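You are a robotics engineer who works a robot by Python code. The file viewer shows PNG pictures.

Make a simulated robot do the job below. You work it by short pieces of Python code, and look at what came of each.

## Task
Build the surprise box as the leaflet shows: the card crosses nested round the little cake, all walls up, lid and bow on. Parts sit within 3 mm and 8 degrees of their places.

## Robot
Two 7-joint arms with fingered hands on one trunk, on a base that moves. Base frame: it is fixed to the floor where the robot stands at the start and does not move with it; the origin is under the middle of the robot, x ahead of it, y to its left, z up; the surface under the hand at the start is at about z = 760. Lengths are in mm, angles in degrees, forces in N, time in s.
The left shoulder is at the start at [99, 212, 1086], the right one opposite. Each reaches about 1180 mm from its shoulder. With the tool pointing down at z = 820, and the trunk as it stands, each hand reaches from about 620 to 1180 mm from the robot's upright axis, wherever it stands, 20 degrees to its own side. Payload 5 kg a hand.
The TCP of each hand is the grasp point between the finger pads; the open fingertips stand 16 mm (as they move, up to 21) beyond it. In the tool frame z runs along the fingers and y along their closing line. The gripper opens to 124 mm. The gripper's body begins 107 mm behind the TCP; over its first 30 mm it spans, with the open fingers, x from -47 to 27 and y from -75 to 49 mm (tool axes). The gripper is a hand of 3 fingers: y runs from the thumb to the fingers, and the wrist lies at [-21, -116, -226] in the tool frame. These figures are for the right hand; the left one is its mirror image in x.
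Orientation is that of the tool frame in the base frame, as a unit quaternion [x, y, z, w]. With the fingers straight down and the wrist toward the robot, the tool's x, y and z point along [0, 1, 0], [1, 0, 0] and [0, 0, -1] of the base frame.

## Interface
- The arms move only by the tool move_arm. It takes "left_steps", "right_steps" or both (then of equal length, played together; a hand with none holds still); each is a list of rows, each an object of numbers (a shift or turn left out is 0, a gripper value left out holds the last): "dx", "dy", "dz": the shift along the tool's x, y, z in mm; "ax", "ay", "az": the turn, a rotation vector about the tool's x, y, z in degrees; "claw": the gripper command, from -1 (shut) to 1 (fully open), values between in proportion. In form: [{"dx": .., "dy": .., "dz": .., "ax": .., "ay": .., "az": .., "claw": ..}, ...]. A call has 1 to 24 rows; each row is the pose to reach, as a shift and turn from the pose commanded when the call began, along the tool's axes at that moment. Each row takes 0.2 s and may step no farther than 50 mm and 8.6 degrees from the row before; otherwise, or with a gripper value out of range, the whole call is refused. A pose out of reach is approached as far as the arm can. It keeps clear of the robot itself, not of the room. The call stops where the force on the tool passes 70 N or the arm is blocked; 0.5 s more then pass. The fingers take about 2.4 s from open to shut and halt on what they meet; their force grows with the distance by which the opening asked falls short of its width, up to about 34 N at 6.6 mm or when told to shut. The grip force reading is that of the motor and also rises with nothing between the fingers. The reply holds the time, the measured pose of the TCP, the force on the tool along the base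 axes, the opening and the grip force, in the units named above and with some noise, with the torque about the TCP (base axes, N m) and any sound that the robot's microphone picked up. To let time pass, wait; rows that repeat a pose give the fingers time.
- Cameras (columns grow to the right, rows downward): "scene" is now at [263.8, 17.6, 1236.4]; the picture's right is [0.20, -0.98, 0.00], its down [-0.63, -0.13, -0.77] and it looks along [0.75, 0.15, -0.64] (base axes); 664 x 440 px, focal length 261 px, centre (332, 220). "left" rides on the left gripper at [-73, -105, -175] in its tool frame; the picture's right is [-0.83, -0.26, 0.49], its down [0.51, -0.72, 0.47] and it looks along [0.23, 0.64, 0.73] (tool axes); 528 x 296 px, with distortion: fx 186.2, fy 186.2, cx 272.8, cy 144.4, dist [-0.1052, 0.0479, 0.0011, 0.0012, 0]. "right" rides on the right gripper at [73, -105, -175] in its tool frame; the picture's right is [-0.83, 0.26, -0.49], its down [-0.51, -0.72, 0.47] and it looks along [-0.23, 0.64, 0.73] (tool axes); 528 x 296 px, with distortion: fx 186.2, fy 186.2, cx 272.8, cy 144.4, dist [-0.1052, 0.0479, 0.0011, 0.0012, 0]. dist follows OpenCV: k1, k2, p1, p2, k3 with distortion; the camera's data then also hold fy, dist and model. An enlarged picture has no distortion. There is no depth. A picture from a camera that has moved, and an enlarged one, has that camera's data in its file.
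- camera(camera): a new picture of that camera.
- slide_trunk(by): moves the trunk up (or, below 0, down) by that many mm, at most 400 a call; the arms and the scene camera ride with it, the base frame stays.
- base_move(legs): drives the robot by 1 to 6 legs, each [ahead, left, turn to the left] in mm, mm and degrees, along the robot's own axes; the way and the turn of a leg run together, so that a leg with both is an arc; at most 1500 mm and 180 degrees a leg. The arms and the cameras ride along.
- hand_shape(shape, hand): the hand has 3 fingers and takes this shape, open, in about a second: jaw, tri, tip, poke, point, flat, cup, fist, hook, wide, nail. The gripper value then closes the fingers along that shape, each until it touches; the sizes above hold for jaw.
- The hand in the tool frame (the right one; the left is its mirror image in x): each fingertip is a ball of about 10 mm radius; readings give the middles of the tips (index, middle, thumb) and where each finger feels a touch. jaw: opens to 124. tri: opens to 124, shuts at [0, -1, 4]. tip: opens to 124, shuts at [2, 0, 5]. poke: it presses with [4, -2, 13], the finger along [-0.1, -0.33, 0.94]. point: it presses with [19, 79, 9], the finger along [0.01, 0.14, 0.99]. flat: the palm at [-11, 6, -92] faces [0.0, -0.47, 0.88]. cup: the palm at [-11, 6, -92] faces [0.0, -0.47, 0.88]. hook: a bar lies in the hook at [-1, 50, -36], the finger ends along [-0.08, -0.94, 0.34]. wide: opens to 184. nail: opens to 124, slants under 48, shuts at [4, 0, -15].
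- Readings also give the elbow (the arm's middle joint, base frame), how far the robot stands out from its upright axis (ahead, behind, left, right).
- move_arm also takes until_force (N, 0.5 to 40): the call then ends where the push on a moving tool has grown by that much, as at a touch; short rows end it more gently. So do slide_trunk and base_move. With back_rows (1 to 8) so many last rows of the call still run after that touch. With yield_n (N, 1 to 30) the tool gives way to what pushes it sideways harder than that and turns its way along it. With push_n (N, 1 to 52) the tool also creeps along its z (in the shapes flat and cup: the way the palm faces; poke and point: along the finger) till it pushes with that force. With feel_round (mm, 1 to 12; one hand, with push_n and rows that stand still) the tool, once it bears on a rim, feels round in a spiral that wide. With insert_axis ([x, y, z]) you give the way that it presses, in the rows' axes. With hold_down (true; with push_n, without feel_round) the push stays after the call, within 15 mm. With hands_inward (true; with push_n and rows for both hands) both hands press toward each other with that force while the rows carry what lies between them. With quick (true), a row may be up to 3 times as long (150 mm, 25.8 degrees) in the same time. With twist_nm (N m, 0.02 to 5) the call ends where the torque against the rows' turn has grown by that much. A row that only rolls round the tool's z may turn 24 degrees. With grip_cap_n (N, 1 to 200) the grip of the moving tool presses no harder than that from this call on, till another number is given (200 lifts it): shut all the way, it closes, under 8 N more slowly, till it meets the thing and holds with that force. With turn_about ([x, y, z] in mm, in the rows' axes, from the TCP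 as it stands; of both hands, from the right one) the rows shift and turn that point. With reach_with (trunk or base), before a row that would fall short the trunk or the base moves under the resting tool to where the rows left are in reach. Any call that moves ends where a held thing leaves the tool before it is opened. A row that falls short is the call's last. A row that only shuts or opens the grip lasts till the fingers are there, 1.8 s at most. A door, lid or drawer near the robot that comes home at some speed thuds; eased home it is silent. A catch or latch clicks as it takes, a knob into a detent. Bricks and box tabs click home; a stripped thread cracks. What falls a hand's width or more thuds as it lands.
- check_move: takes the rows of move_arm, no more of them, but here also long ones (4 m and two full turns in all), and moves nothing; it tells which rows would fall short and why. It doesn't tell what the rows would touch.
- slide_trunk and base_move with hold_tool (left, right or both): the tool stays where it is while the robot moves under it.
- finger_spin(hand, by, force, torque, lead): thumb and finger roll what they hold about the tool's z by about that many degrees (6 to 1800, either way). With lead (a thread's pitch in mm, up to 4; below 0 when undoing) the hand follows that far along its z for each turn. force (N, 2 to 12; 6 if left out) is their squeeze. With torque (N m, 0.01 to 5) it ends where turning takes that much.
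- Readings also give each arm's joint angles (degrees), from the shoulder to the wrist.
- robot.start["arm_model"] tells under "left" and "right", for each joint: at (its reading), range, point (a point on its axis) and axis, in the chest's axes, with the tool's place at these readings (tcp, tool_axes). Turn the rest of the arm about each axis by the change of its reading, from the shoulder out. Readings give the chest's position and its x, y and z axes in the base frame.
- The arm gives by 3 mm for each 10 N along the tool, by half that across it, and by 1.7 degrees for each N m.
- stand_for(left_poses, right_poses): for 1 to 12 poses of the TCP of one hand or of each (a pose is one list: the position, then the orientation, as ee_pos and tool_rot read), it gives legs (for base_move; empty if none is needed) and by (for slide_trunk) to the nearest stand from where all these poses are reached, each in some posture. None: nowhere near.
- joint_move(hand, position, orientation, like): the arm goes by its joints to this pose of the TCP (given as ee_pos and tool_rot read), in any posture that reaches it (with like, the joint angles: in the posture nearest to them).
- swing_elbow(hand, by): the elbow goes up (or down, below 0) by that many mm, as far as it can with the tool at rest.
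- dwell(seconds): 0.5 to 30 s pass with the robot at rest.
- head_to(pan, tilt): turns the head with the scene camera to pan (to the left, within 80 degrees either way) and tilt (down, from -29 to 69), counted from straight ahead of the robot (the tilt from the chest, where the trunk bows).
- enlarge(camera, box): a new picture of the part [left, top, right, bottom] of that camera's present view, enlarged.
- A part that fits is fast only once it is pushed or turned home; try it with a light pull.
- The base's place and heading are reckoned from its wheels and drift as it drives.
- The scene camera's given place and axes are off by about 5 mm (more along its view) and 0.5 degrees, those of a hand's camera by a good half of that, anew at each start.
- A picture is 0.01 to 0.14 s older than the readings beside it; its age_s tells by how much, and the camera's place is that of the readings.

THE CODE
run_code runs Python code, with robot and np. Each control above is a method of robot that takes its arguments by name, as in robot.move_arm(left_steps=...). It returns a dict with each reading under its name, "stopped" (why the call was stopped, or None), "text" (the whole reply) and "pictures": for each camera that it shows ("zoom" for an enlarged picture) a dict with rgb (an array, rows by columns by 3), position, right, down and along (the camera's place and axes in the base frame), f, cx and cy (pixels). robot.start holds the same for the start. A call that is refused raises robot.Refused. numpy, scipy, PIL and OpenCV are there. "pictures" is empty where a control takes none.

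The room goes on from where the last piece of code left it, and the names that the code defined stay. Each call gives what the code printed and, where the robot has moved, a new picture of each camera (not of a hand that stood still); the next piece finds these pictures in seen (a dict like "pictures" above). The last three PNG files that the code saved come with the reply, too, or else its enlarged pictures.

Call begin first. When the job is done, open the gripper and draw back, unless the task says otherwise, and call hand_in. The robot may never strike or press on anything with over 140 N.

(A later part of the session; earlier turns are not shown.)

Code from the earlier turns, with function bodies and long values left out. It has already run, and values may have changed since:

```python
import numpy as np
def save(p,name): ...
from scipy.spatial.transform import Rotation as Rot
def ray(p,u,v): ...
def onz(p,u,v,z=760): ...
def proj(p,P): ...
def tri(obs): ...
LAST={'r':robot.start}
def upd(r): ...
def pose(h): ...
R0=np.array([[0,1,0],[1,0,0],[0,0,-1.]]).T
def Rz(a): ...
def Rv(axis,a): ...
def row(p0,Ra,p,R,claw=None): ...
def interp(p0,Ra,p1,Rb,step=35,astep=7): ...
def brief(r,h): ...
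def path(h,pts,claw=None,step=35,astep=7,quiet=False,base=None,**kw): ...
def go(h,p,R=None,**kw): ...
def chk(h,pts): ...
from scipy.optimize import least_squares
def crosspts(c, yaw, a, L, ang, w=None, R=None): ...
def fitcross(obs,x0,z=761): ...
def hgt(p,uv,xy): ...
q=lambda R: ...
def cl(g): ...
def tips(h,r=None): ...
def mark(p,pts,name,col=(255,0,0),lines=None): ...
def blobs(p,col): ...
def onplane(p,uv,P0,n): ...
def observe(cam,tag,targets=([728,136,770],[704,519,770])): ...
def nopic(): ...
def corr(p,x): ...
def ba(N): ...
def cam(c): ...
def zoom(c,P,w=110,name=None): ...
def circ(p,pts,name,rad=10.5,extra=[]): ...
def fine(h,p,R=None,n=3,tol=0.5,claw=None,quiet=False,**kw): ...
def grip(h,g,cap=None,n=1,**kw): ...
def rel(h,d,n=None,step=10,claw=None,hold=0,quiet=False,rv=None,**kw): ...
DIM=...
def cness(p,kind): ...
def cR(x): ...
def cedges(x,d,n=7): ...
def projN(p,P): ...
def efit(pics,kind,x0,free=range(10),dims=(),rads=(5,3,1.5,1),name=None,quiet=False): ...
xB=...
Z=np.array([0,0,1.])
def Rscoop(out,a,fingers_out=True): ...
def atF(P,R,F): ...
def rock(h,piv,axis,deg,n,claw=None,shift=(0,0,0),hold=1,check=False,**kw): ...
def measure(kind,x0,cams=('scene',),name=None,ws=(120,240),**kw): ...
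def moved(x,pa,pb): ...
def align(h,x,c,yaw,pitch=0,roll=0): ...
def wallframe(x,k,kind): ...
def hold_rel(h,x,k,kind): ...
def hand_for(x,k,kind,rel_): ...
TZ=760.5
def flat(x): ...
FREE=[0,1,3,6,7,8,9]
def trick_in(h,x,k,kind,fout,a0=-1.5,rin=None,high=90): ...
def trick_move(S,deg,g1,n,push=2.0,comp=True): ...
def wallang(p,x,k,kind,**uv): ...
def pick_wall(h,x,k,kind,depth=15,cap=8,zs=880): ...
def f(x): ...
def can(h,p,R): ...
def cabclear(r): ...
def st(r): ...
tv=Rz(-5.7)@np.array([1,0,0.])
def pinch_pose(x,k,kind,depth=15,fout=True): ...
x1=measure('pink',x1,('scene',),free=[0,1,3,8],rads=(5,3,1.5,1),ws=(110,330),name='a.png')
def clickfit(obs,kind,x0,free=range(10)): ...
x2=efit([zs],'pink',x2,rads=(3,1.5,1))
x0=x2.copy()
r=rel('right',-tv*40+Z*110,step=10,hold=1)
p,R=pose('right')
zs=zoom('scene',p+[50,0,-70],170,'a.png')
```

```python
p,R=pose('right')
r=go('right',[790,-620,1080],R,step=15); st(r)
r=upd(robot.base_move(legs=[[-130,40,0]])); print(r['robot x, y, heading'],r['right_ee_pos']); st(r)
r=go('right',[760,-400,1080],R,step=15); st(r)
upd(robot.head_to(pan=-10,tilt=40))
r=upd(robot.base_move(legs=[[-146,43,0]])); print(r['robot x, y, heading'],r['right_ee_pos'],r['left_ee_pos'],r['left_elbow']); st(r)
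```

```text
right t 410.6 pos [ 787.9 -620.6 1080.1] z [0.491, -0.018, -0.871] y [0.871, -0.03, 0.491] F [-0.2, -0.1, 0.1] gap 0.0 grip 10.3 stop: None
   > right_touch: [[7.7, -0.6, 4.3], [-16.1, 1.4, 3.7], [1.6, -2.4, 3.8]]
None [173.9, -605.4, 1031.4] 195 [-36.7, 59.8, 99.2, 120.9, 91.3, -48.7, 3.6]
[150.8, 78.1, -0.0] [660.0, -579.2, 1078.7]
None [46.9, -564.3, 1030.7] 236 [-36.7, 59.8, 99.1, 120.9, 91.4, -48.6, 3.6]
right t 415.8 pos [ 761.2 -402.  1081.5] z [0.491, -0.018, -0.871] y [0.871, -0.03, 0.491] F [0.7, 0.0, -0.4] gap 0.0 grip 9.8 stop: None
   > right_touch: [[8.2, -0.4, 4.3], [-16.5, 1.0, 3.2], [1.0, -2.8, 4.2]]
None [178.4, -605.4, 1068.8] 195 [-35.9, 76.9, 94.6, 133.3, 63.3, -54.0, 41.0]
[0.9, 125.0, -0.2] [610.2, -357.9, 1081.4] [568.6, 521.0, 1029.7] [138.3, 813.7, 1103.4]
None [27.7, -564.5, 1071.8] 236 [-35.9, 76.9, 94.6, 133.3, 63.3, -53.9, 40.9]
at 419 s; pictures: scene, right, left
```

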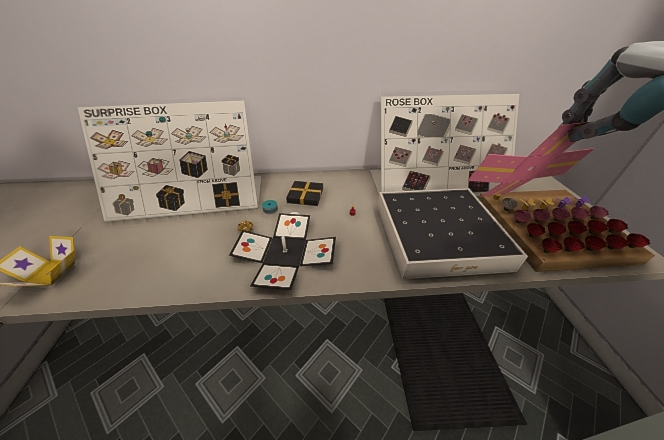

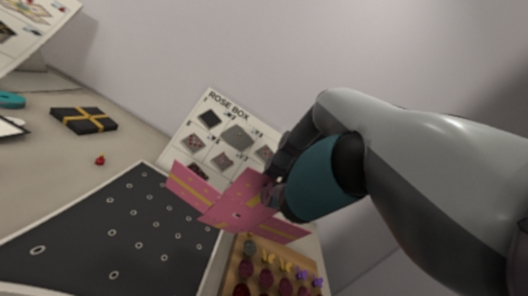

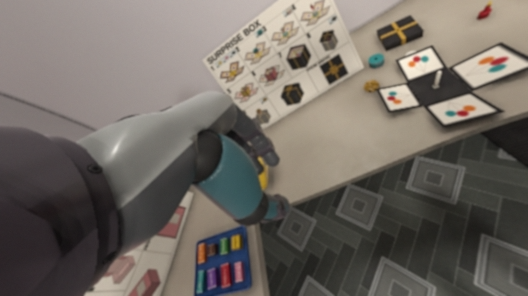

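```python
upd(robot.head_to(pan=0,tilt=38))
xB=measure('black',xB,free=FREE,rads=(10,6,3,1.5,1),ws=(130,0))
o45=Rz(45)@np.array([-1,0,0.])
r=go('right',[660,-40,1040],Rscoop(o45,30,False),step=15,astep=4); st(r)
r=go('right',[660,-40,1000],Rscoop(o45,65,False),step=15,astep=4); st(r)
p,R=pose('right'); zs=zoom('scene',p+R[:,2]*70,220,'a.png')
```

```text
black xyz [728.1 139.7 761.5] yaw,pitch,roll [-16.1   0.    0. ] walls [14.2 14.1 13.9 14. ] n [158] med 0.06 {}
right t 425.5 pos [ 661.9  -38.7 1039.2] z [0.356, 0.354, -0.865] y [0.612, 0.611, 0.502] F [0.7, -0.1, -0.1] gap 0.0 grip 9.8 stop: None
   > right_touch: [[8.7, -0.1, 4.0], [-16.4, 0.6, 2.8], [1.9, -1.8, 4.4]]
None [244.8, -544.2, 1124.9] 256 [-39.1, 104.1, 87.0, 130.8, 81.3, -30.7, 20.3]
right t 432.9 pos [ 658.6  -40.9 1000.9] z [0.64, 0.642, -0.422] y [0.299, 0.297, 0.907] F [0.4, 1.3, -0.9] gap 0.0 grip 10.3 stop: None
   > right_touch: [[8.4, -0.6, 3.1], [-15.4, 0.8, 3.0], [1.0, -2.6, 5.9]]
None [201.2, -554.6, 1070.0] 245 [-67.6, 98.5, 88.6, 132.9, -83.1, -22.5, 161.5]
at 433 s; pictures: scene, right, a.png
```

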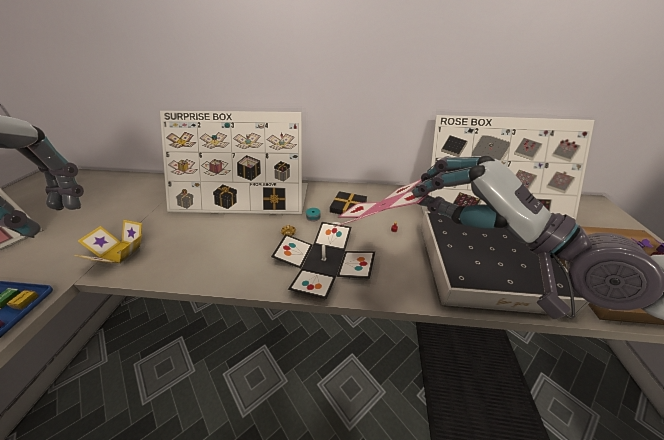

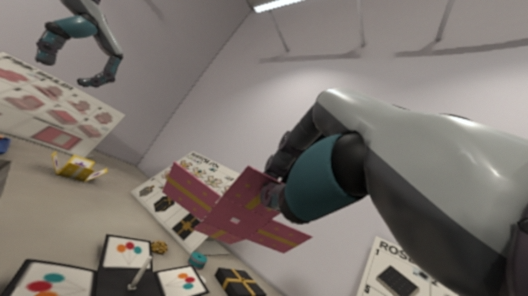

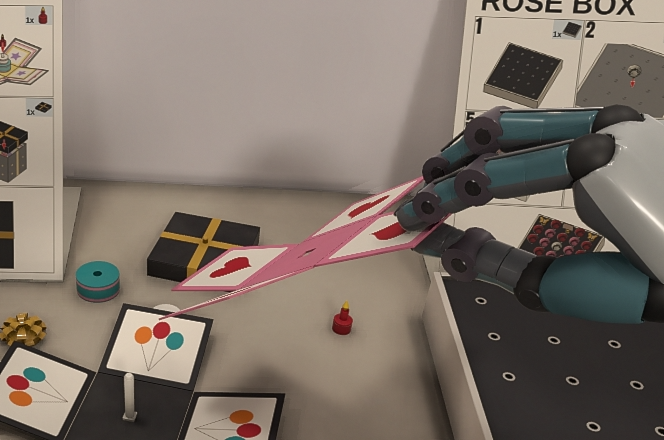

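```python
xT=np.array([750,440,761.5,30,0,0,13,13,38,0.])
p1,R1=pinch_pose(xT,2,'pink',16,False); outp=Rz(30)@np.array([-1,0,0.]); print(p1)
chk('right',[([660,200,1000],Rscoop(outp,50,False)),(p1+Z*150-outp*25,R1),(p1,R1)]);
# forward kinematics from the arm model
AM=robot.start['arm_model']
def fk(h,q_,r=None):
    r=r or LAST['r']; m=AM[h]; T=np.eye(3); t=np.zeros(3); pts=[]
    for i in range(7):
        P_=np.array(m['point'][i]); pts.append(T@P_+t); Q=Rv(m['axis'][i],q_[i]-m['at'][i])
        t=T@(P_-Q@P_)+t; T=T@Q
    C=np.array(r['chest axes']).T; c0=np.array(r['chest position'])
    return c0+C@(T@np.array(m['tcp'])+t), C@T@np.array(m['tool_axes']).T, [c0+C@p for p in pts]
a,b,c=fk('right',LAST['r']['right_joint angles']); print(a,pose('right')[0],np.round(b-pose('right')[1],2).max(),c[3],LAST['r']['right_elbow'])
```

```text
[675.9 397.2 799.1]
right hand would fall short: row 2, 3 (row 2: joint 2 at its end (1 is at the shoulder); short by 156.0 mm and 1.0 degrees; another posture of the arm reaches the last pose; with reach_with the robot looks for a place from which the rows are in reach)
right fingertips at the last pose, as now bent (base frame): [[679.0, 409.0, 798.0], [691.0, 389.0, 801.0], [673.0, 397.0, 787.0]]
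[ 658.8  -40.4 1001.8] [ 658.6  -40.9 1000.9] -0.0 [ 200.6 -556.3 1070.3] [201.2, -554.6, 1070.0]
at 433 s; pictures: scene
```

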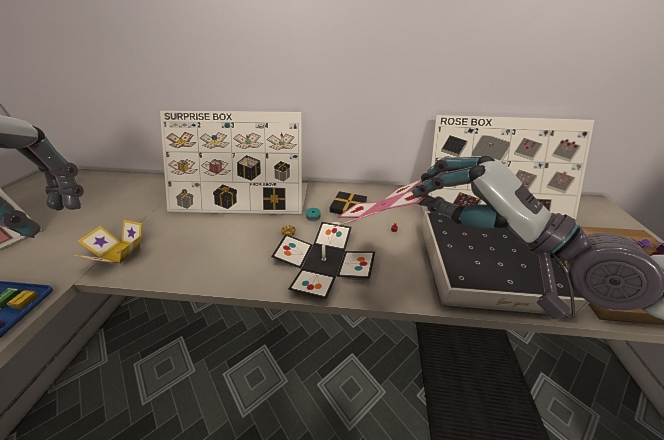

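```python
def iks(h,p,R,n=40,seed=0):
    rng=np.random.default_rng(seed); rg=np.array(AM[h]['range']); out=[]
    for i in range(n):
        q0=rg[:,0]+(rg[:,1]-rg[:,0])*rng.uniform(.15,.85,7)
        def f(q_):
            a,b,_=fk(h,q_); mg=np.minimum(q_-rg[:,0],rg[:,1]-q_)
            return np.concatenate([(a-p),300*Rot.from_matrix(b@R.T).as_rotvec(),0.02*np.maximum(0,45-mg)])
        s=least_squares(f,q0,bounds=(rg[:,0],rg[:,1]),max_nfev=40)
        if np.linalg.norm(s.fun[:6])<2 and not any(np.abs(s.x-o[0]).max()<20 for o in out):
            out.append((s.x,np.minimum(s.x-rg[:,0],rg[:,1]-s.x).min(),fk(h,s.x)[2][3]))
    out.sort(key=lambda o:-o[1])
    for o in out[:6]: print(o[0].round(0),'margin',round(o[1]),'elbow',o[2].round(0))
    return out
r=go('left',[620,680,1040],Rz(20)@R0,step=25); print(r['left_elbow'])
sol=iks('right',p1,R1,20); print(); sol2=iks('right',np.array([660,250,1080.]),Rscoop(outp,45,False),20)
```

```text
left t 434.7 pos [ 618.3  680.8 1041. ] z [-0.007, -0.003, -1.0] y [0.939, 0.343, -0.007] F [0.3, 1.0, 0.5] gap 38.0 grip 0.0 stop: None
   > right_touch: [[7.8, -0.4, 3.1], [-14.6, 1.0, 2.8], [1.1, -1.7, 5.4]]
[125.8, 813.7, 1088.8]
[ 62.   8. -61. 114. -32. -49.  52.] margin 30 elbow [ 327. -128.  676.]
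[ 48.  -2. -47. 114. -26. -40.  29.] margin 21 elbow [226. -48. 635.]
[  71.   13.  -70.  114.  147.   55. -116.] margin 17 elbow [ 385. -161.  717.]
[ 39. -12. -39. 114. -16. -35.   7.] margin 11 elbow [154.  29. 634.]

[126.  34. -80. 135.  17. -73.  80.] margin 9 elbow [ 516. -325. 1102.]
[105.  27. -60. 135.  16. -79.  60.] margin 9 elbow [ 516. -280.  956.]
[ 81.   6. -36. 135.   9. -86.  27.] margin 9 elbow [ 457. -117.  778.]
[ 115.   31.  -70.  135. -163.   76. -109.] margin 1 elbow [ 520. -309. 1030.]
[ -34.  146.   79.  135. -163.   68.  -81.] margin 1 elbow [ 492. -324. 1236.]
[-31. 147.  76. 135.  17. -67. 102.] margin 0 elbow [ 487. -321. 1255.]
at 435 s; pictures: scene, left
```

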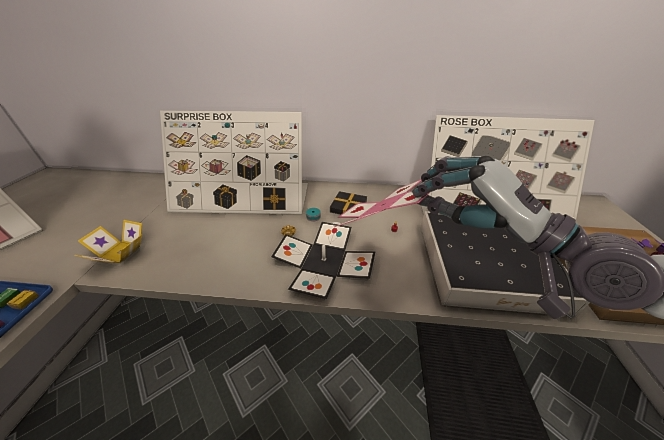

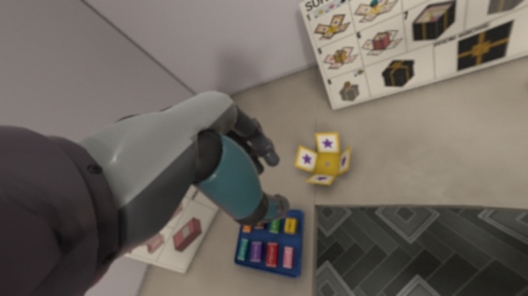

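```python
xT=np.array([748,440,761.5,-16.1,0,0,0,13,13,57.])
p1,R1=pinch_pose(xT,3,'pink',16,False); u=Rz(-16.1)@np.array([0,1,0.]); v=Rz(-16.1)@np.array([1,0,0.]); print(p1)
sol=iks('right',p1,R1,14); print()
c=np.array([748,440,TZ])
for sg in (1,-1):
    Q=Rv(u,35*sg); piv=c+v*37.4*sg; iks('right',piv+Q@(p1-piv),Q@R1,10); print()
chk('right',[([680,200,1030],Rscoop(-u,40,False)),(p1+Z*200,R1),(p1,R1)]);
```

```text
[728.4 372.1 812.7]
[ 124.   23. -107.   98.   47.   -3.   40.] margin 40 elbow [ 552. -245. 1074.]
[ 83.  16. -53.  98.  68. -45. -19.] margin 39 elbow [ 455. -192.  792.]
[ 128.   22. -112.   98.  -30.   -3.  120.] margin 35 elbow [ 555. -236. 1100.]
[ 124.   23. -107.   98. -133.    3. -140.] margin 31 elbow [ 552. -245. 1074.]
[ 69.   0. -31.  98.  57. -65. -31.] margin 23 elbow [384. -72. 710.]
[  73.    7.  -39.   98. -118.   57.  154.] margin 18 elbow [ 412. -125.  734.]

[ 121.   21. -106.   81.   -2.   23.  120.] margin 41 elbow [ 556. -226. 1050.]
[ 88.  15. -54.  82. 100. -48. -15.] margin 38 elbow [ 484. -183.  826.]
[ 132.   16. -123.   81. -143.  -27.  -88.] margin 21 elbow [ 566. -192. 1129.]

[106.  24. -88. 112.  17. -30.  21.] margin 32 elbow [ 524. -253.  945.]
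[ 79.  16. -58. 112.  35. -44. -23.] margin 32 elbow [ 432. -194.  766.]
[ 63.   2. -39. 112.  37. -57. -47.] margin 25 elbow [342. -85. 682.]
[  67.    7.  -44.  112. -143.   53.  140.] margin 21 elbow [ 369. -121.  700.]
[ 107.   24.  -89.  112. -164.   30. -157.] margin 0 elbow [ 526. -253.  951.]

right hand would fall short: row 2, 3 (row 2: joint 2, 7 at its end (1 is at the shoulder); short by 68.0 mm and 3.0 degrees; another posture of the arm reaches the last pose; with reach_with the robot looks for a place from which the rows are in reach)
right fingertips at the last pose, as now bent (base frame): [[722.0, 383.0, 810.0], [745.0, 378.0, 812.0], [725.0, 367.0, 803.0]]
at 435 s; pictures: scene
```

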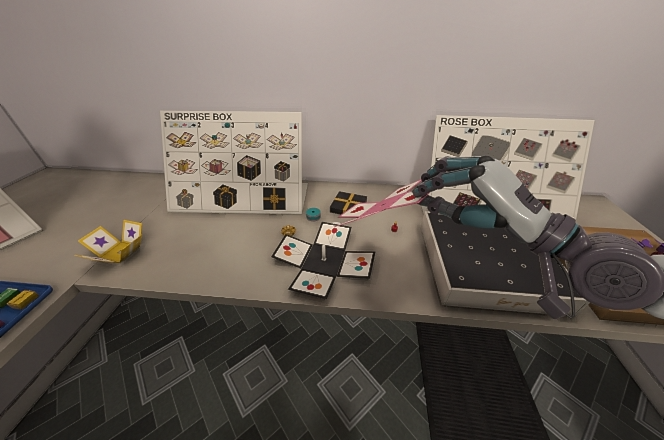

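```python
r=go('right',[680,-20,1090],Rscoop(Rz(60)@np.array([-1,0,0.]),45,False),step=20,astep=5); st(r)
pre=np.array([700,120,1090.]); Rpre=Rscoop(-u,36,False)
sol=iks('right',pre,Rpre,14)
```

```text
right t 435.6 pos [ 665.2  -32.2 1031.5] z [0.556, 0.643, -0.527] y [0.337, 0.405, 0.85] F [-0.3, 0.6, 0.2] gap 0.0 grip 10.0 stop: None
   > right_touch: [[8.4, 0.5, 3.0], [-15.3, 1.5, 2.7], [0.8, -2.1, 4.8]]
   > right hand out of reach, approached as far as the arm can: row 2 (row 2: joint 1, 7 at its end (1 is at the shoulder); short by 7.0 mm and 2.0 degrees)
None [209.6, -555.8, 1074.9] 244 [-65.0, 99.3, 95.7, 131.4, -87.6, -7.9, 172.4]
[ 90.  30. -24. 113.  90. -70. -14.] margin 31 elbow [ 458. -317.  872.]
[140.  55. -94. 113. -43.  26. 142.] margin 30 elbow [ 395. -458. 1167.]
[ 84.  11.  -7. 113.  77. -91. -16.] margin 24 elbow [ 475. -176.  807.]
[-17. 130.  57. 113.   0.  20. 105.] margin 17 elbow [ 374. -436. 1276.]
[107.  48. -51. 113. -74.  47. 163.] margin 9 elbow [ 430. -424. 1001.]
[  -2.  141.   35.  113. -134.  -27. -114.] margin 6 elbow [ 355. -375. 1379.]
at 436 s; pictures: scene, right
```

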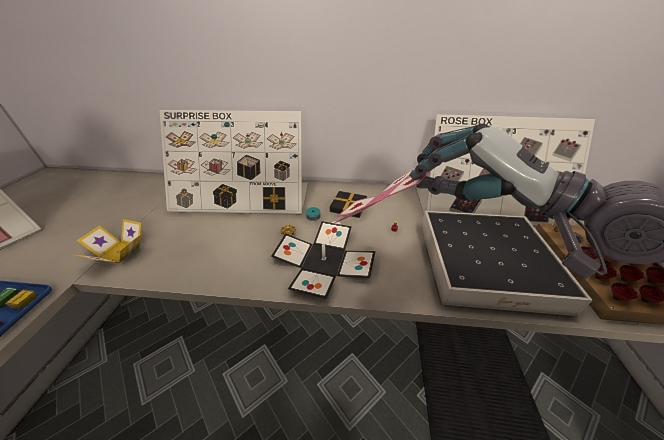

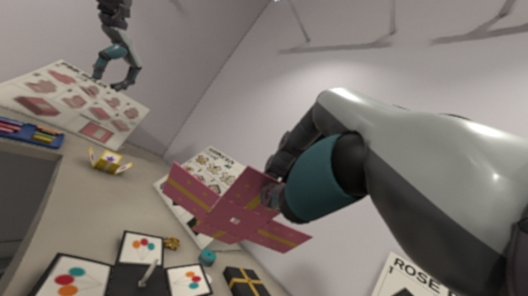

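```python
def ik_near(h,p,R,like):
    rg=np.array(AM[h]['range']); like=np.clip(like,rg[:,0]+1,rg[:,1]-1)
    def f(q_):
        a,b,_=fk(h,q_); return np.concatenate([(a-p),300*Rot.from_matrix(b@R.T).as_rotvec(),0.02*(q_-like)])
    s=least_squares(f,like,bounds=(rg[:,0],rg[:,1])); return s.x,np.linalg.norm(s.fun[:6])
def simj(h,q1,tip=(0,0,200)):
    q0=np.array(LAST['r'][h+'_joint angles'])
    for t in np.linspace(0,1,7):
        a,b,c_=fk(h,q0+(q1-q0)*t); print('tcp',a.round(0),'tip',(a+b@np.array(tip)).round(0),'elbow',c_[3].round(0),'wrist',c_[6].round(0))
q1,e=ik_near('right',pre,Rpre,np.array([120,45,-65,113,100,-35,-10.])); print(q1,e); simj('right',q1)
```

```text
[114.1  50.9 -60.7 112.8 111.6 -40.7 -20.2] 0.0037944104810054727
tcp [ 665.  -31. 1031.] tip [776.  97. 926.] elbow [ 209. -555. 1074.] wrist [ 553. -195. 1056.]
tcp [ 715. -166. 1081.] tip [869. -79. 989.] elbow [ 143. -566. 1095.] wrist [ 554. -286. 1093.]
tcp [ 737. -299. 1089.] tip [ 911. -257.  999.] elbow [  96. -566. 1051.] wrist [ 547. -364. 1095.]
tcp [ 758. -339. 1039.] tip [ 922. -303.  929.] elbow [ 109. -553.  975.] wrist [ 565. -383. 1068.]
tcp [ 791. -234. 1001.] tip [ 921. -161.  869.] elbow [ 192. -527.  922.] wrist [ 619. -320. 1058.]
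tcp [ 780.  -44. 1030.] tip [860.  67. 884.] elbow [ 315. -488.  939.] wrist [ 669. -193. 1104.]
tcp [ 700.  120. 1090.] tip [733. 233. 928.] elbow [ 421. -441. 1043.] wrist [ 672.  -53. 1188.]
at 436 s; pictures: none, as the robot has not moved
```

```python
for pre,Rq,like in [([600,-80,1180],Rscoop(Rz(45)@np.array([-1,0,0.]),30,False),[-30,110,85,130,60,-30,20]),([620,-60,1150],Rscoop(Rz(45)@np.array([-1,0,0.]),30,False),[140,60,-85,130,80,-40,20])]:
    q1,e=ik_near('right',np.array(pre,float),Rq,np.array(like,float)); print(q1,e); simj('right',q1); print()
```

```text
[-24.8  99.3  92.5 129.8 103.6 -44.3  11.4] 0.00828534161056795
tcp [ 665.  -31. 1031.] tip [776.  97. 926.] elbow [ 209. -555. 1074.] wrist [ 553. -195. 1056.]
tcp [ 693.  -52. 1110.] tip [ 827.   71. 1028.] elbow [ 210. -555. 1087.] wrist [ 560. -203. 1109.]
tcp [ 720.  -86. 1164.] tip [ 873.   18. 1087.] elbow [ 210. -555. 1100.] wrist [ 564. -212. 1156.]
tcp [ 734. -116. 1186.] tip [ 891.  -36. 1092.] elbow [ 209. -555. 1113.] wrist [ 562. -219. 1197.]
tcp [ 722. -127. 1183.] tip [ 864.  -61. 1058.] elbow [ 206. -555. 1125.] wrist [ 552. -222. 1231.]
tcp [ 677. -112. 1174.] tip [ 787.  -49. 1019.] elbow [ 201. -555. 1137.] wrist [ 532. -218. 1263.]
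tcp [ 600.  -80. 1180.] tip [ 671.   -9. 1007.] elbow [ 195. -555. 1149.] wrist [ 500. -210. 1296.]

[143.4  78.2 -79.9 130.3  96.7 -42.4  15. ] 0.00391083709262833
tcp [ 665.  -31. 1031.] tip [776.  97. 926.] elbow [ 209. -555. 1074.] wrist [ 553. -195. 1056.]
tcp [ 693.  -91. 1104.] tip [ 834.   18. 1014.] elbow [ 178. -561. 1112.] wrist [ 551. -232. 1112.]
tcp [ 713. -167. 1153.] tip [ 877.  -88. 1071.] elbow [ 143. -565. 1112.] wrist [ 542. -273. 1151.]
tcp [ 721. -214. 1164.] tip [ 888. -155. 1072.] elbow [ 133. -566. 1089.] wrist [ 537. -293. 1173.]
tcp [ 718. -197. 1152.] tip [ 866. -135. 1033.] elbow [ 156. -564. 1071.] wrist [ 540. -279. 1192.]
tcp [ 688. -128. 1144.] tip [800. -55. 995.] elbow [ 196. -558. 1086.] wrist [ 539. -237. 1223.]
tcp [ 620.  -60. 1150.] tip [691.  11. 977.] elbow [ 222. -550. 1138.] wrist [ 520. -190. 1266.]
at 436 s; pictures: none, as the robot has not moved
```

```python
r=upd(robot.joint_move(hand='right',position=[620,-60,1150],orientation=q(Rscoop(Rz(45)@np.array([-1,0,0.]),30,False)),like=[143,78,-80,130,97,-42,15])); brief(r,'right'); st(r)
chk('right',[([700,200,1080],Rscoop(-u,33,False)),(p1+Z*200,R1),(p1,R1)]);
```

```text
Traceback (most recent call last):
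  File "code97", line 1, in <module>
    r=upd(robot.joint_move(hand='right',position=[620,-60,1150],orientation=q(Rscoop(Rz(45)@np.array([-1,0,0.]),30,False)),like=[143,78,-80,130,97,-42,15])); brief(r,'right'); st(r)
          ~~~~~~~~~~~~~~~~^^^^^^^^^^^^^^^^^^^^^^^^^^^^^^^^^^^^^^^^^^^^^^^^^^^^^^^^^^^^^^^^^^^^^^^^^^^^^^^^^^^^^^^^^^^^^^^^^^^^^^^^^^^^^^^^^^^^^^^^^^^^^^^^^
Refused: it found no way there; nothing moved
at 436 s; pictures: scene
```

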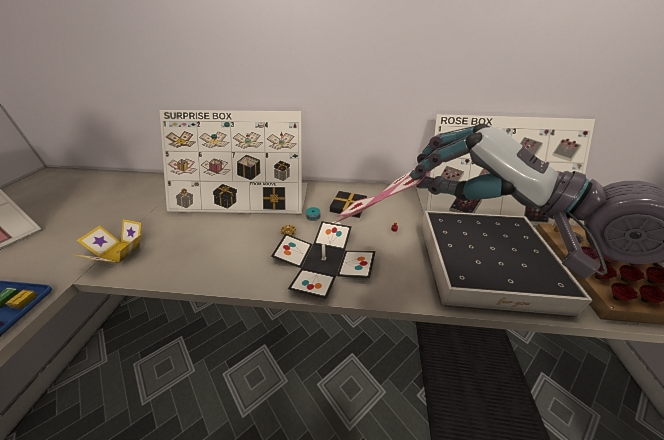

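```python
def jm(h,p,R,like):
    try:
        r=upd(robot.joint_move(hand=h,position=[float(a) for a in p],orientation=q(R),like=[float(a) for a in like])); brief(r,h); print(r[h+'_elbow'],r[h+'_joint angles']); return r
    except robot.Refused as e: print('refused',e)
qa=np.array([-30,92,92,128,80,-25,10.]); a,b,c_=fk('right',qa); print(a,np.round(b,2)); simj('right',qa)
```

```text
[ 676.4 -172.9 1215.4] [[-0.5  0.4  0.7]
 [ 0.8  0.5  0.3]
 [-0.3  0.7 -0.6]]
tcp [ 665.  -31. 1031.] tip [776.  97. 926.] elbow [ 209. -555. 1074.] wrist [ 553. -195. 1056.]
tcp [ 691.  -62. 1089.] tip [826.  54. 997.] elbow [ 200. -557. 1086.] wrist [ 558. -212. 1100.]
tcp [ 713.  -99. 1135.] tip [ 866.   -3. 1050.] elbow [ 190. -559. 1096.] wrist [ 560. -230. 1140.]
tcp [ 725. -136. 1167.] tip [ 888.  -62. 1079.] elbow [ 180. -561. 1104.] wrist [ 558. -247. 1177.]
tcp [ 723. -164. 1187.] tip [ 887. -107. 1087.] elbow [ 168. -562. 1110.] wrist [ 550. -262. 1211.]
tcp [ 707. -177. 1200.] tip [ 865. -128. 1086.] elbow [ 157. -564. 1113.] wrist [ 537. -273. 1242.]
tcp [ 676. -173. 1215.] tip [ 825. -120. 1092.] elbow [ 145. -565. 1115.] wrist [ 517. -281. 1272.]
at 436 s; pictures: none, as the robot has not moved
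```

```python
r=jm('right',a,b,qa)
if r:
    q0=np.array(r['right_joint angles']); qb=q0+[60,-4,-60,0,0,0,0]; a,b,c_=fk('right',qb); simj('right',qb)
```

```text
right t 440.9 pos [ 677.1 -173.1 1215.4] z [0.744, 0.266, -0.613] y [0.426, 0.517, 0.742] F [0.0, -0.7, -0.3] gap 0.0 grip 10.2 stop: None
   > right_touch: [[7.5, 0.4, 2.6], [-14.9, 0.6, 3.1], [0.7, -1.9, 4.7]]
[147.8, -563.9, 1113.8] [-19.4, 92.1, 81.6, 127.9, 80.4, -24.7, 9.9]
tcp [ 677. -172. 1216.] tip [ 825. -119. 1093.] elbow [ 145. -565. 1116.] wrist [ 518. -281. 1272.]
tcp [ 676. -180. 1216.] tip [ 825. -128. 1093.] elbow [ 139. -565. 1115.] wrist [ 515. -287. 1271.]
tcp [ 675. -187. 1215.] tip [ 824. -136. 1093.] elbow [ 134. -566. 1111.] wrist [ 513. -292. 1270.]
tcp [ 674. -192. 1214.] tip [ 824. -141. 1092.] elbow [ 131. -566. 1107.] wrist [ 512. -297. 1268.]
tcp [ 673. -195. 1213.] tip [ 824. -143. 1092.] elbow [ 129. -567. 1102.] wrist [ 511. -300. 1266.]
tcp [ 674. -196. 1212.] tip [ 824. -143. 1091.] elbow [ 130. -567. 1096.] wrist [ 511. -302. 1263.]
tcp [ 674. -195. 1211.] tip [ 824. -139. 1091.] elbow [ 132. -566. 1090.] wrist [ 512. -302. 1261.]
at 441 s; pictures: scene, right
```

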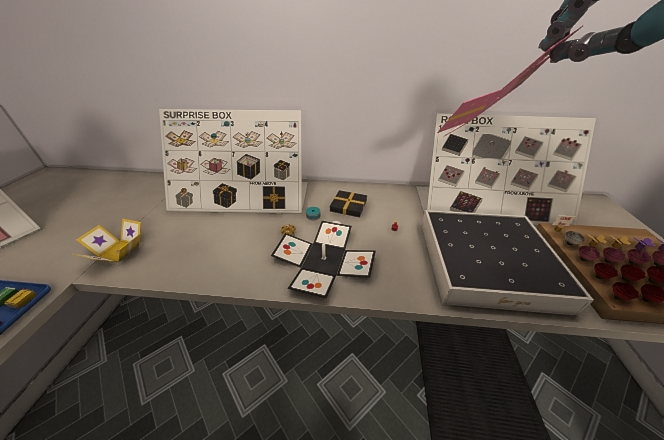

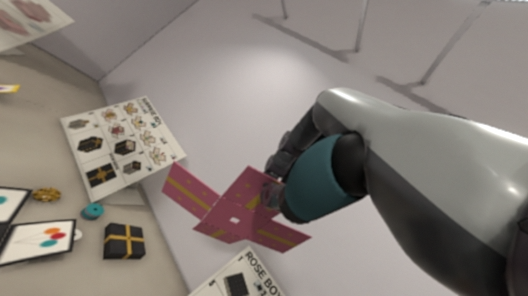

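```python
pre=np.array([680,-60,1160.]); Rq=Rscoop(Rz(45)@np.array([-1,0,0.]),33,False)
q1,e=ik_near('right',pre,Rq,np.array([115,62,-55,125,85,-45,5.])); print(q1,e); simj('right',q1)
r=jm('right',pre,Rq,q1)
chk('right',[([700,200,1080],Rscoop(-u,33,False)),(p1+Z*200,R1),(p1,R1)]);
```

```text
[116.6  70.6 -51.5 123.2  92.1 -47.3  11.9] 0.0008425502261646094
tcp [ 677. -172. 1216.] tip [ 825. -119. 1093.] elbow [ 145. -565. 1116.] wrist [ 518. -281. 1272.]
tcp [ 673. -213. 1203.] tip [ 817. -165. 1073.] elbow [ 124. -567. 1096.] wrist [ 510. -313. 1265.]
tcp [ 672. -231. 1185.] tip [ 808. -176. 1049.] elbow [ 123. -566. 1065.] wrist [ 511. -331. 1251.]
tcp [ 676. -217. 1169.] tip [ 801. -148. 1028.] elbow [ 146. -562. 1037.] wrist [ 523. -327. 1238.]
tcp [ 683. -174. 1160.] tip [ 792.  -93. 1014.] elbow [ 188. -555. 1024.] wrist [ 544. -298. 1235.]
tcp [ 685. -116. 1158.] tip [ 777.  -29. 1003.] elbow [ 240. -544. 1039.] wrist [ 564. -250. 1246.]
tcp [ 680.  -60. 1160.] tip [757.  17. 992.] elbow [ 285. -530. 1082.] wrist [ 576. -194. 1267.]
refused it found no way there; nothing moved
right hand would fall short: row 2, 3 (row 2: joint 2 at its end (1 is at the shoulder); short by 72.0 mm and 0.0 degrees; another posture of the arm reaches the last pose; with reach_with the robot looks for a place from which the rows are in reach)
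right fingertips at the last pose, as now bent (base frame): [[721.0, 381.0, 811.0], [744.0, 376.0, 813.0], [724.0, 365.0, 804.0]]
at 441 s; pictures: scene
```

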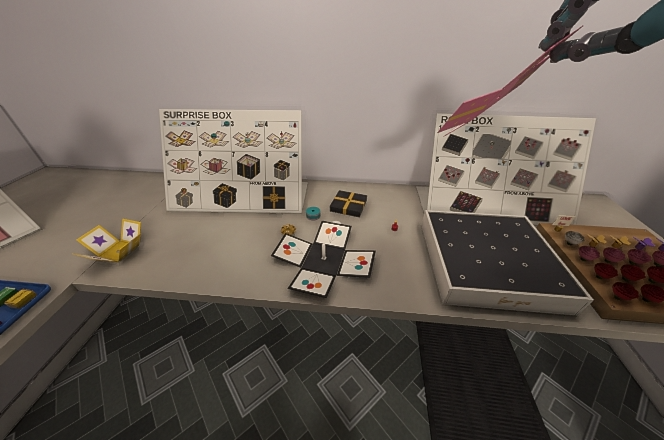

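```python
r=upd(robot.swing_elbow(hand='right',by=-160)); st(r)
r=go('right',pre,Rq,step=20,astep=5); st(r)
chk('right',[([700,200,1080],Rscoop(-u,33,False)),(p1+Z*200,R1),(p1,R1)]);
```

```text
None [147.1, -564.1, 1111.5] 236 [-19.4, 92.2, 82.5, 127.7, 81.1, -25.3, 9.7]
right t 444.2 pos [ 681.5  -59.6 1156.8] z [0.382, 0.386, -0.84] y [0.594, 0.593, 0.543] F [0.1, -0.2, 0.1] gap 0.0 grip 10.1 stop: None
   > right_touch: [[8.0, -0.2, 3.2], [-15.1, 0.9, 2.9], [0.9, -2.2, 4.9]]
None [241.7, -540.3, 1169.7] 260 [-20.7, 106.1, 80.4, 123.0, 100.8, -34.0, 9.5]
right hand would fall short: row 2, 3 (row 2: joint 2 at its end (1 is at the shoulder); short by 70.0 mm and 0.0 degrees; another posture of the arm reaches the last pose; with reach_with the robot looks for a place from which the rows are in reach)
right fingertips at the last pose, as now bent (base frame): [[722.0, 381.0, 813.0], [744.0, 375.0, 815.0], [724.0, 365.0, 806.0]]
at 444 s; pictures: scene, right
```

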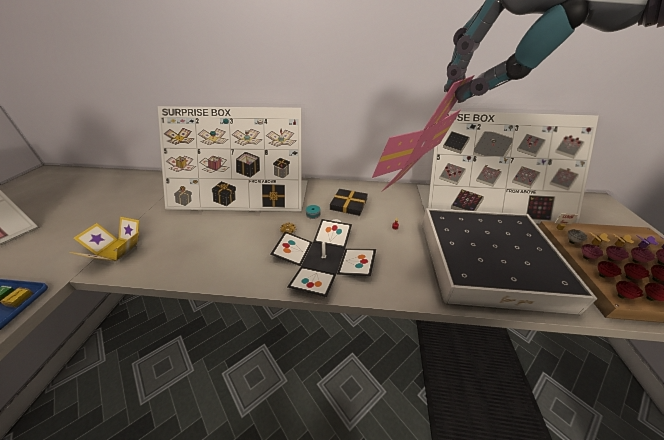

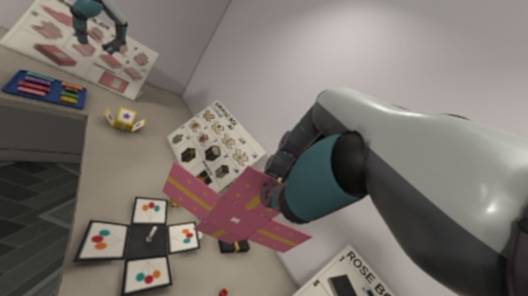

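```python
way=[[-20,88,75,125,88,-30,10],[5,78,50,125,84,-38,10],[40,72,18,125,80,-45,10],[75,66,-15,125,82,-48,10],[105,60,-48,123,88,-48,10]]
for w in way:
    a,b,c_=fk('right',np.array(w,float)); print('->',a.round(0),(a+b[:,2]*200).round(0),c_[3].round(0),c_[6].round(0))
```

```text
-> [ 684. -232. 1111.] [ 798. -175.  956.] [ 119. -568. 1085.] [ 536. -334. 1199.]
-> [ 666. -299. 1052.] [ 773. -251.  890.] [  81. -562. 1009.] [ 514. -386. 1150.]
-> [ 686. -249. 1040.] [ 788. -189.  879.] [ 142. -548.  948.] [ 541. -349. 1137.]
-> [ 700. -112. 1068.] [786. -28. 909.] [ 253. -523.  946.] [ 582. -245. 1162.]
-> [ 687.   25. 1065.] [738. 113. 893.] [ 353. -491. 1010.] [ 614. -123. 1179.]
at 444 s; pictures: none, as the robot has not moved
```

```python
for w in way:
    w=np.array(w,float); w[2]+=9
    a,b,c_=fk('right',w); print('->',a.round(0),(a+b[:,2]*200).round(0))
    r=jm('right',a,b,w)
    if r is None or r['stopped']: break
chk('right',[([700,200,1080],Rscoop(-u,33,False)),(p1+Z*200,R1),(p1,R1)]);
```

```text
-> [ 672. -233. 1202.] [ 809. -178. 1067.]
right t 449.4 pos [ 671.8 -232.6 1202.1] z [0.683, 0.274, -0.677] y [0.561, 0.396, 0.727] F [-0.7, -0.5, -1.0] gap 0.0 grip 10.1 stop: None
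   > right_touch: [[8.4, -0.3, 2.5], [-16.7, 2.6, 2.4], [1.5, -0.5, 4.0]]
[46.7, -513.0, 1298.3] [58.6, 117.7, -13.2, 125.0, 16.4, 2.6, 94.1]
-> [ 657. -313. 1146.] [ 789. -271. 1002.]
right t 450.9 pos [ 656.5 -313.2 1145.8] z [0.663, 0.218, -0.716] y [0.665, 0.267, 0.697] F [0.0, -0.1, -0.5] gap 0.0 grip 10.1 stop: None
   > right_touch: [[7.6, 0.4, 3.3], [-15.8, 1.0, 3.0], [1.4, -1.3, 4.9]]
[8.3, -511.8, 1288.8] [68.0, 119.4, -30.0, 125.0, 44.0, 2.6, 67.1]
-> [ 677. -276. 1130.] [ 805. -221.  987.]
right t 452.0 pos [ 677.7 -275.8 1129.5] z [0.638, 0.274, -0.719] y [0.662, 0.282, 0.695] F [-0.4, -0.1, -0.4] gap 0.0 grip 10.6 stop: None
   > right_touch: [[7.7, 0.4, 2.6], [-15.3, 1.4, 3.0], [0.5, -0.6, 4.8]]
[47.2, -526.6, 1268.5] [61.4, 114.9, -23.1, 125.0, 43.9, 0.6, 67.0]
-> [ 694. -142. 1156.] [ 806.  -56. 1015.]
right t 454.5 pos [ 692.3 -141.9 1156.7] z [0.564, 0.426, -0.707] y [0.569, 0.42, 0.707] F [-0.3, 0.0, -0.3] gap 0.0 grip 10.1 stop: None
   > right_touch: [[8.1, 0.1, 2.3], [-16.8, 1.1, 3.0], [0.8, -1.0, 4.7]]
[144.5, -549.2, 1210.9] [31.4, 104.6, 17.2, 125.2, 101.6, -9.4, 7.7]
-> [ 685.    7. 1156.] [ 761.  105. 1000.]
refused it found no way there; nothing moved
right hand would fall short: row 2, 3 (row 2: joint 2 at its end (1 is at the shoulder); short by 73.0 mm and 0.0 degrees; another posture of the arm reaches the last pose; with reach_with the robot looks for a place from which the rows are in reach)
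right fingertips at the last pose, as now bent (base frame): [[723.0, 382.0, 813.0], [746.0, 377.0, 814.0], [725.0, 367.0, 806.0]]
at 454 s; pictures: scene, right
```

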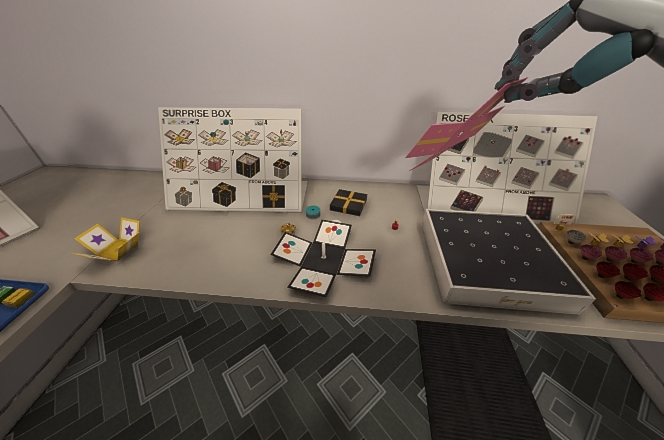

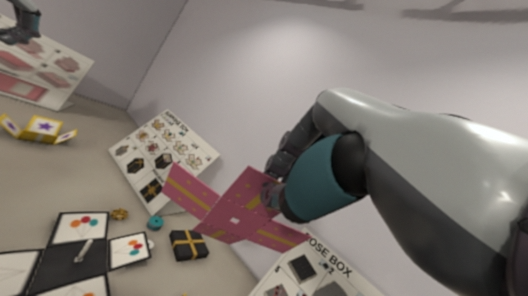

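```python
r=upd(robot.swing_elbow(hand='right',by=-260)); st(r); print(r['text'].split('\n')[-1])
chk('right',[([700,200,1080],Rscoop(-u,33,False)),(p1+Z*200,R1),(p1,R1)]);
```

```text
None [182.8, -560.4, 1091.4] 240 [-51.3, 95.7, 110.2, 125.0, 90.2, -26.3, 12.9]
head pan, tilt: [0.0, 38.0]
right hand would fall short: row 2, 3 (row 2: joint 2 at its end (1 is at the shoulder); short by 71.0 mm and 0.0 degrees; another posture of the arm reaches the last pose; with reach_with the robot looks for a place from which the rows are in reach)
right fingertips at the last pose, as now bent (base frame): [[718.0, 381.0, 808.0], [742.0, 375.0, 810.0], [721.0, 365.0, 801.0]]
at 460 s; pictures: scene, right
```

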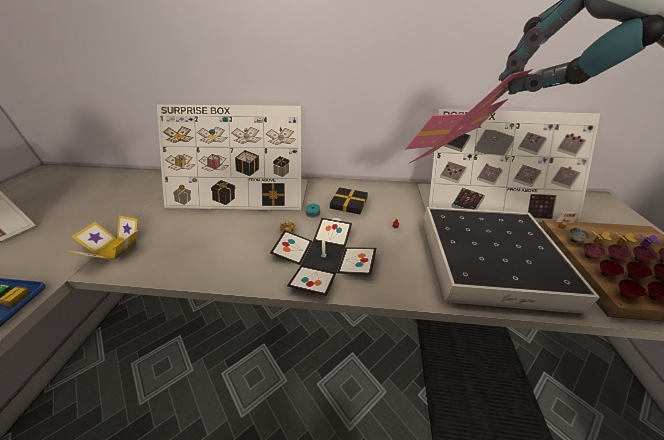

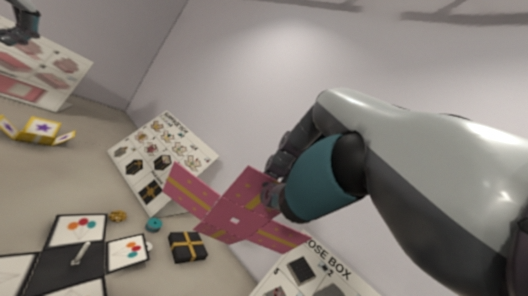

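```python
r=go('right',[620,-370,1140],Rscoop(Rz(10)@np.array([-1,0,0.]),33,False),step=20,astep=5); st(r)
r=upd(robot.swing_elbow(hand='right',by=-200)); st(r)
chk('right',[([700,-100,1100],Rscoop(Rz(45)@np.array([-1,0,0.]),33,False)),([700,200,1080],Rscoop(-u,33,False)),(p1+Z*200,R1),(p1,R1)]);
```

```text
right t 462.6 pos [ 619.8 -368.8 1138.1] z [0.53, 0.095, -0.843] y [0.83, 0.15, 0.538] F [0.9, -0.4, -0.8] gap 0.0 grip 9.4 stop: None
   > right_touch: [[8.3, 0.4, 3.6], [-15.8, 1.3, 3.0], [0.6, -1.1, 4.6]]
None [33.5, -563.8, 1076.4] 236 [-44.2, 77.8, 109.8, 124.0, 86.6, -47.1, 18.1]
None [221.2, -507.6, 872.9] 292 [60.3, 59.0, 31.9, 124.0, 71.8, -85.2, 10.4]
every row is in reach
right fingertips at the last pose, as now bent (base frame): [[724.0, 380.0, 812.0], [748.0, 374.0, 814.0], [728.0, 365.0, 805.0]]
at 468 s; pictures: scene, right
```

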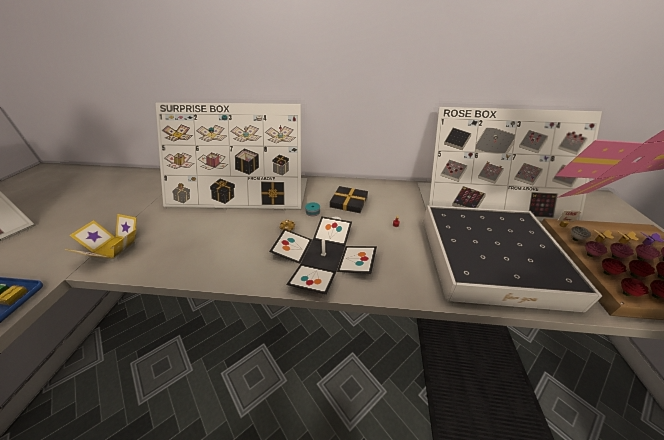

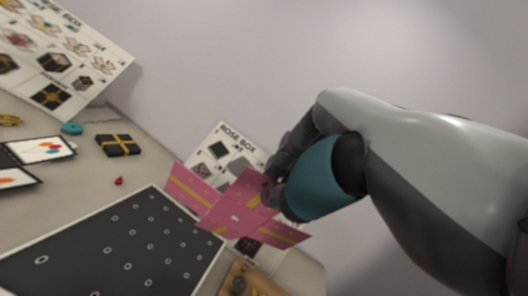

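```python
r=go('right',[700,-100,1110],Rscoop(Rz(45)@np.array([-1,0,0.]),33,False),step=20,astep=5); st(r)
if r['right_elbow'][2]<980: r=upd(robot.swing_elbow(hand='right',by=1000-r['right_elbow'][2])); st(r)
r=go('right',[700,200,1080],Rscoop(-u,33,False),step=20,astep=5); st(r)
if r['right_elbow'][2]<980: r=upd(robot.swing_elbow(hand='right',by=1000-r['right_elbow'][2])); st(r)
r=go('right',p1+Z*160+u*65,R1,step=20,astep=5); st(r); print(r['chest position'])
upd(robot.head_to(pan=15,tilt=38))
zs=zoom('scene',[748,470,850],170,'a.png')
```

```text
right t 471.2 pos [ 701.7 -102.1 1108.9] z [0.384, 0.38, -0.841] y [0.6, 0.59, 0.54] F [0.2, 0.3, -0.9] gap 0.0 grip 9.9 stop: None
   > right_touch: [[7.5, 0.0, 4.8], [-16.1, 0.8, 2.8], [0.9, -1.4, 4.0]]
None [364.7, -439.0, 874.5] 366 [83.5, 47.1, -5.1, 120.6, 81.0, -75.8, 2.2]
None [281.8, -523.2, 1001.9] 277 [96.7, 68.6, -31.2, 120.7, 92.4, -51.8, 3.9]
right t 476.6 pos [ 698.2  200.8 1079.2] z [0.153, 0.521, -0.84] y [0.232, 0.807, 0.543] F [-0.2, -0.3, 0.1] gap 0.0 grip 9.9 stop: None
   > right_touch: [[8.4, 0.0, 3.4], [-16.3, 0.9, 3.2], [1.3, -1.3, 3.9]]
None [496.0, -337.3, 952.3] 501 [106.2, 34.5, -45.5, 112.0, 90.2, -56.1, -5.1]
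None [486.4, -366.7, 997.7] 470 [112.8, 39.0, -54.9, 112.1, 95.0, -48.4, -5.5]
right t 481.0 pos [745.  432.6 974.7] z [0.149, 0.522, -0.84] y [0.231, 0.808, 0.542] F [0.2, -0.6, -0.5] gap 0.0 grip 10.2 stop: None
   > right_touch: [[7.9, -0.2, 4.0], [-14.8, 1.2, 3.2], [1.2, -1.2, 4.0]]
None [560.8, -180.2, 961.0] 658 [111.5, 14.5, -67.0, 94.9, 75.1, -39.9, 0.9]
[88.5, 122.0, 1083.3]
at 482 s; pictures: scene, right, a.png
```

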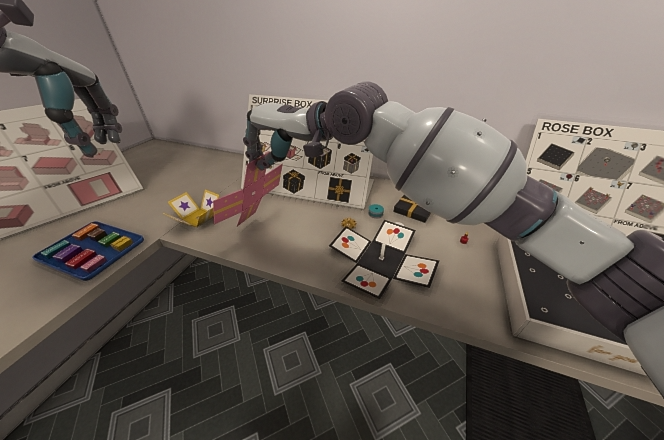

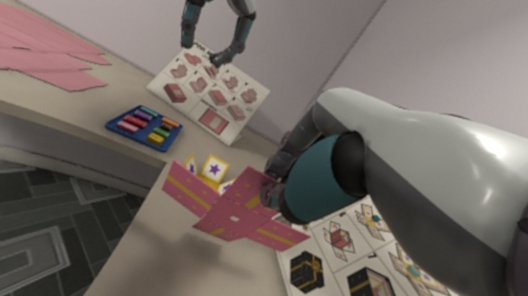

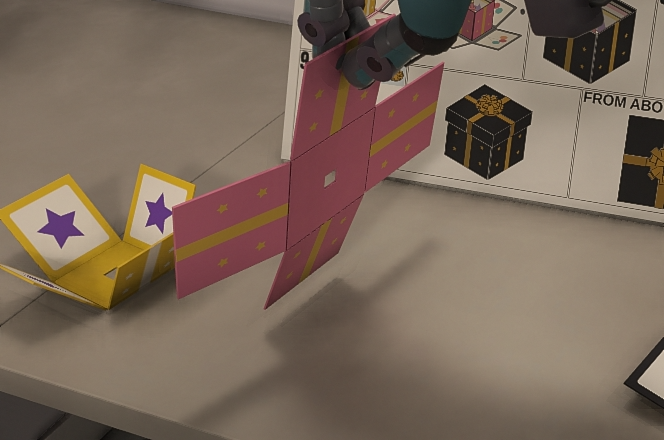

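```python
def clickfit(obs,kind,x0,free=range(10)):
    d=DIM[kind]; x=np.array(x0,float); free=list(free)
    def f(y):
        xx=x.copy(); xx[free]=y; P=crosspts(xx[:3],0,d['a'],d['L'],xx[6:],d['w'],R=cR(xx))
        return np.concatenate([proj(p,P[k])-uv for p,o in obs for k,uv in o.items()]+[(y-x[free])*0.05])
    s=least_squares(f,x[free]); x[free]=s.x; print('click',x,np.abs(s.fun).max().round(1)); return x
p,R=pose('right')
xh=clickfit([(zs,dict(b3=(291,162),b0=(374,107),b1=(364,193),b2=(287,250),w0a=(443,63),w0b=(431,147),w2a=(178,298),w2b=(173,208),w1a=(337,254),w1b=(265,309),w3a=(308,62),c=(330,179)))],'pink',list(p+R[:,2]*98)+[-16,0,-58,0,13,13,0])
HR=hold_rel('right',xh,3,'pink'); print(HR[0],np.round(HR[1],2))
print(crosspts(xh[:3],0,74.8,72.6,xh[6:],R=cR(xh)))
```

```text
click [753.  468.2 878.6 -12.9   0.5 -72.5  -1.2  13.   13.4  -5.3] 1.9
[  1.4 -11.7  64.3] [[-0.  -1.   0.1]
 [ 0.2  0.   1. ]
 [-1.   0.   0.2]]
{'b0': array([787.2, 448.8, 914. ]), 'w0a': array([857.7, 431.3, 913. ]), 'w0b': array([862.1, 453.4, 841.6]), 'b1': array([791.7, 470.9, 842.7]), 'w1a': array([799.4, 506.9, 780.1]), 'w1b': array([726.4, 523.5, 780.7]), 'b2': array([718.7, 487.5, 843.3]), 'w2a': array([653.5, 518.9, 848.9]), 'w2b': array([649.1, 496.8, 920.3]), 'b3': array([714.3, 465.5, 914.6]), 'w3a': array([708.6, 438. , 981.6]), 'w3b': array([781.5, 421.3, 981. ]), 'c': array([753. , 468.2, 878.6])}
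at 482 s; pictures: none, as the robot has not moved
```

```python
r=upd(robot.swing_elbow(hand='right',by=60)); st(r)
E=np.array([748,440,TZ])+u*97
def state(be,sg,om,E,hinge=None):
    a,L=74.8,72.6; rb=np.radians(be); rs=np.radians(sg)
    H=E-u*L*np.cos(rs)+Z*(L*np.sin(rs)+0.5) if hinge is None else hinge
    c=H-u*a/2*np.cos(rb)+Z*a/2*np.sin(rb)
    return np.array(list(c)+[-16.1,0,-be,-1,be-sg,13,om-be])
xa=state(80,67,75,E+Z*4); pA=hand_for(xa,3,'pink',HR)
r=path('right',[(pA[0]+Z*10,pA[1])],step=10,astep=3); r=fine('right',*pA,n=1); st(r)
pts=[hand_for(state(80,sg,75,E),3,'pink',HR) for sg in (67,63,59,55,51,48)]
r=path('right',pts,step=4,until_force=4); st(r)
xb_=state(80,48,75,E)
zs=zoom('scene',xb_[:3],150); circ(zs,[],'a.png',extra=list(crosspts(xb_[:3],0,74.8,72.6,xb_[6:],R=cR(xb_)).values()))
```

```text
None [568.1, -195.0, 1015.1] 649 [119.1, 16.9, -76.7, 94.9, 79.4, -31.7, 4.1]
right t 484.6 pos [759.3 480.  977.4] z [0.151, 0.4, -0.904] y [0.288, 0.857, 0.427] F [0.1, 0.8, -0.2] gap 0.0 grip 10.2 stop: None
   > right_touch: [[7.9, 0.0, 4.7], [-14.8, 0.8, 3.0], [0.8, -1.9, 3.4]]
right t 485.4 pos [759.  475.6 969.7] z [0.152, 0.395, -0.906] y [0.288, 0.859, 0.423] F [0.3, -0.1, 0.1] gap 0.0 grip 9.8 stop: None
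   > right_touch: [[7.9, 0.3, 3.9], [-15.2, 1.1, 3.0], [1.2, -2.4, 3.9]]
None [584.2, -137.2, 1050.6] 688 [123.7, 9.7, -79.4, 87.8, 76.8, -38.4, 9.6]
right t 488.0 pos [752.4 457.5 950.6] z [0.152, 0.395, -0.906] y [0.288, 0.859, 0.423] F [-0.9, -0.6, 0.2] gap 0.0 grip 9.9 stop: None
   > right_touch: [[8.1, 0.7, 3.8], [-14.9, 1.1, 3.3], [0.8, -1.1, 4.1]]
None [577.7, -158.3, 1032.6] 675 [122.0, 12.1, -79.7, 90.9, 74.8, -37.9, 10.6]
at 488 s; pictures: scene, right, a.png
```

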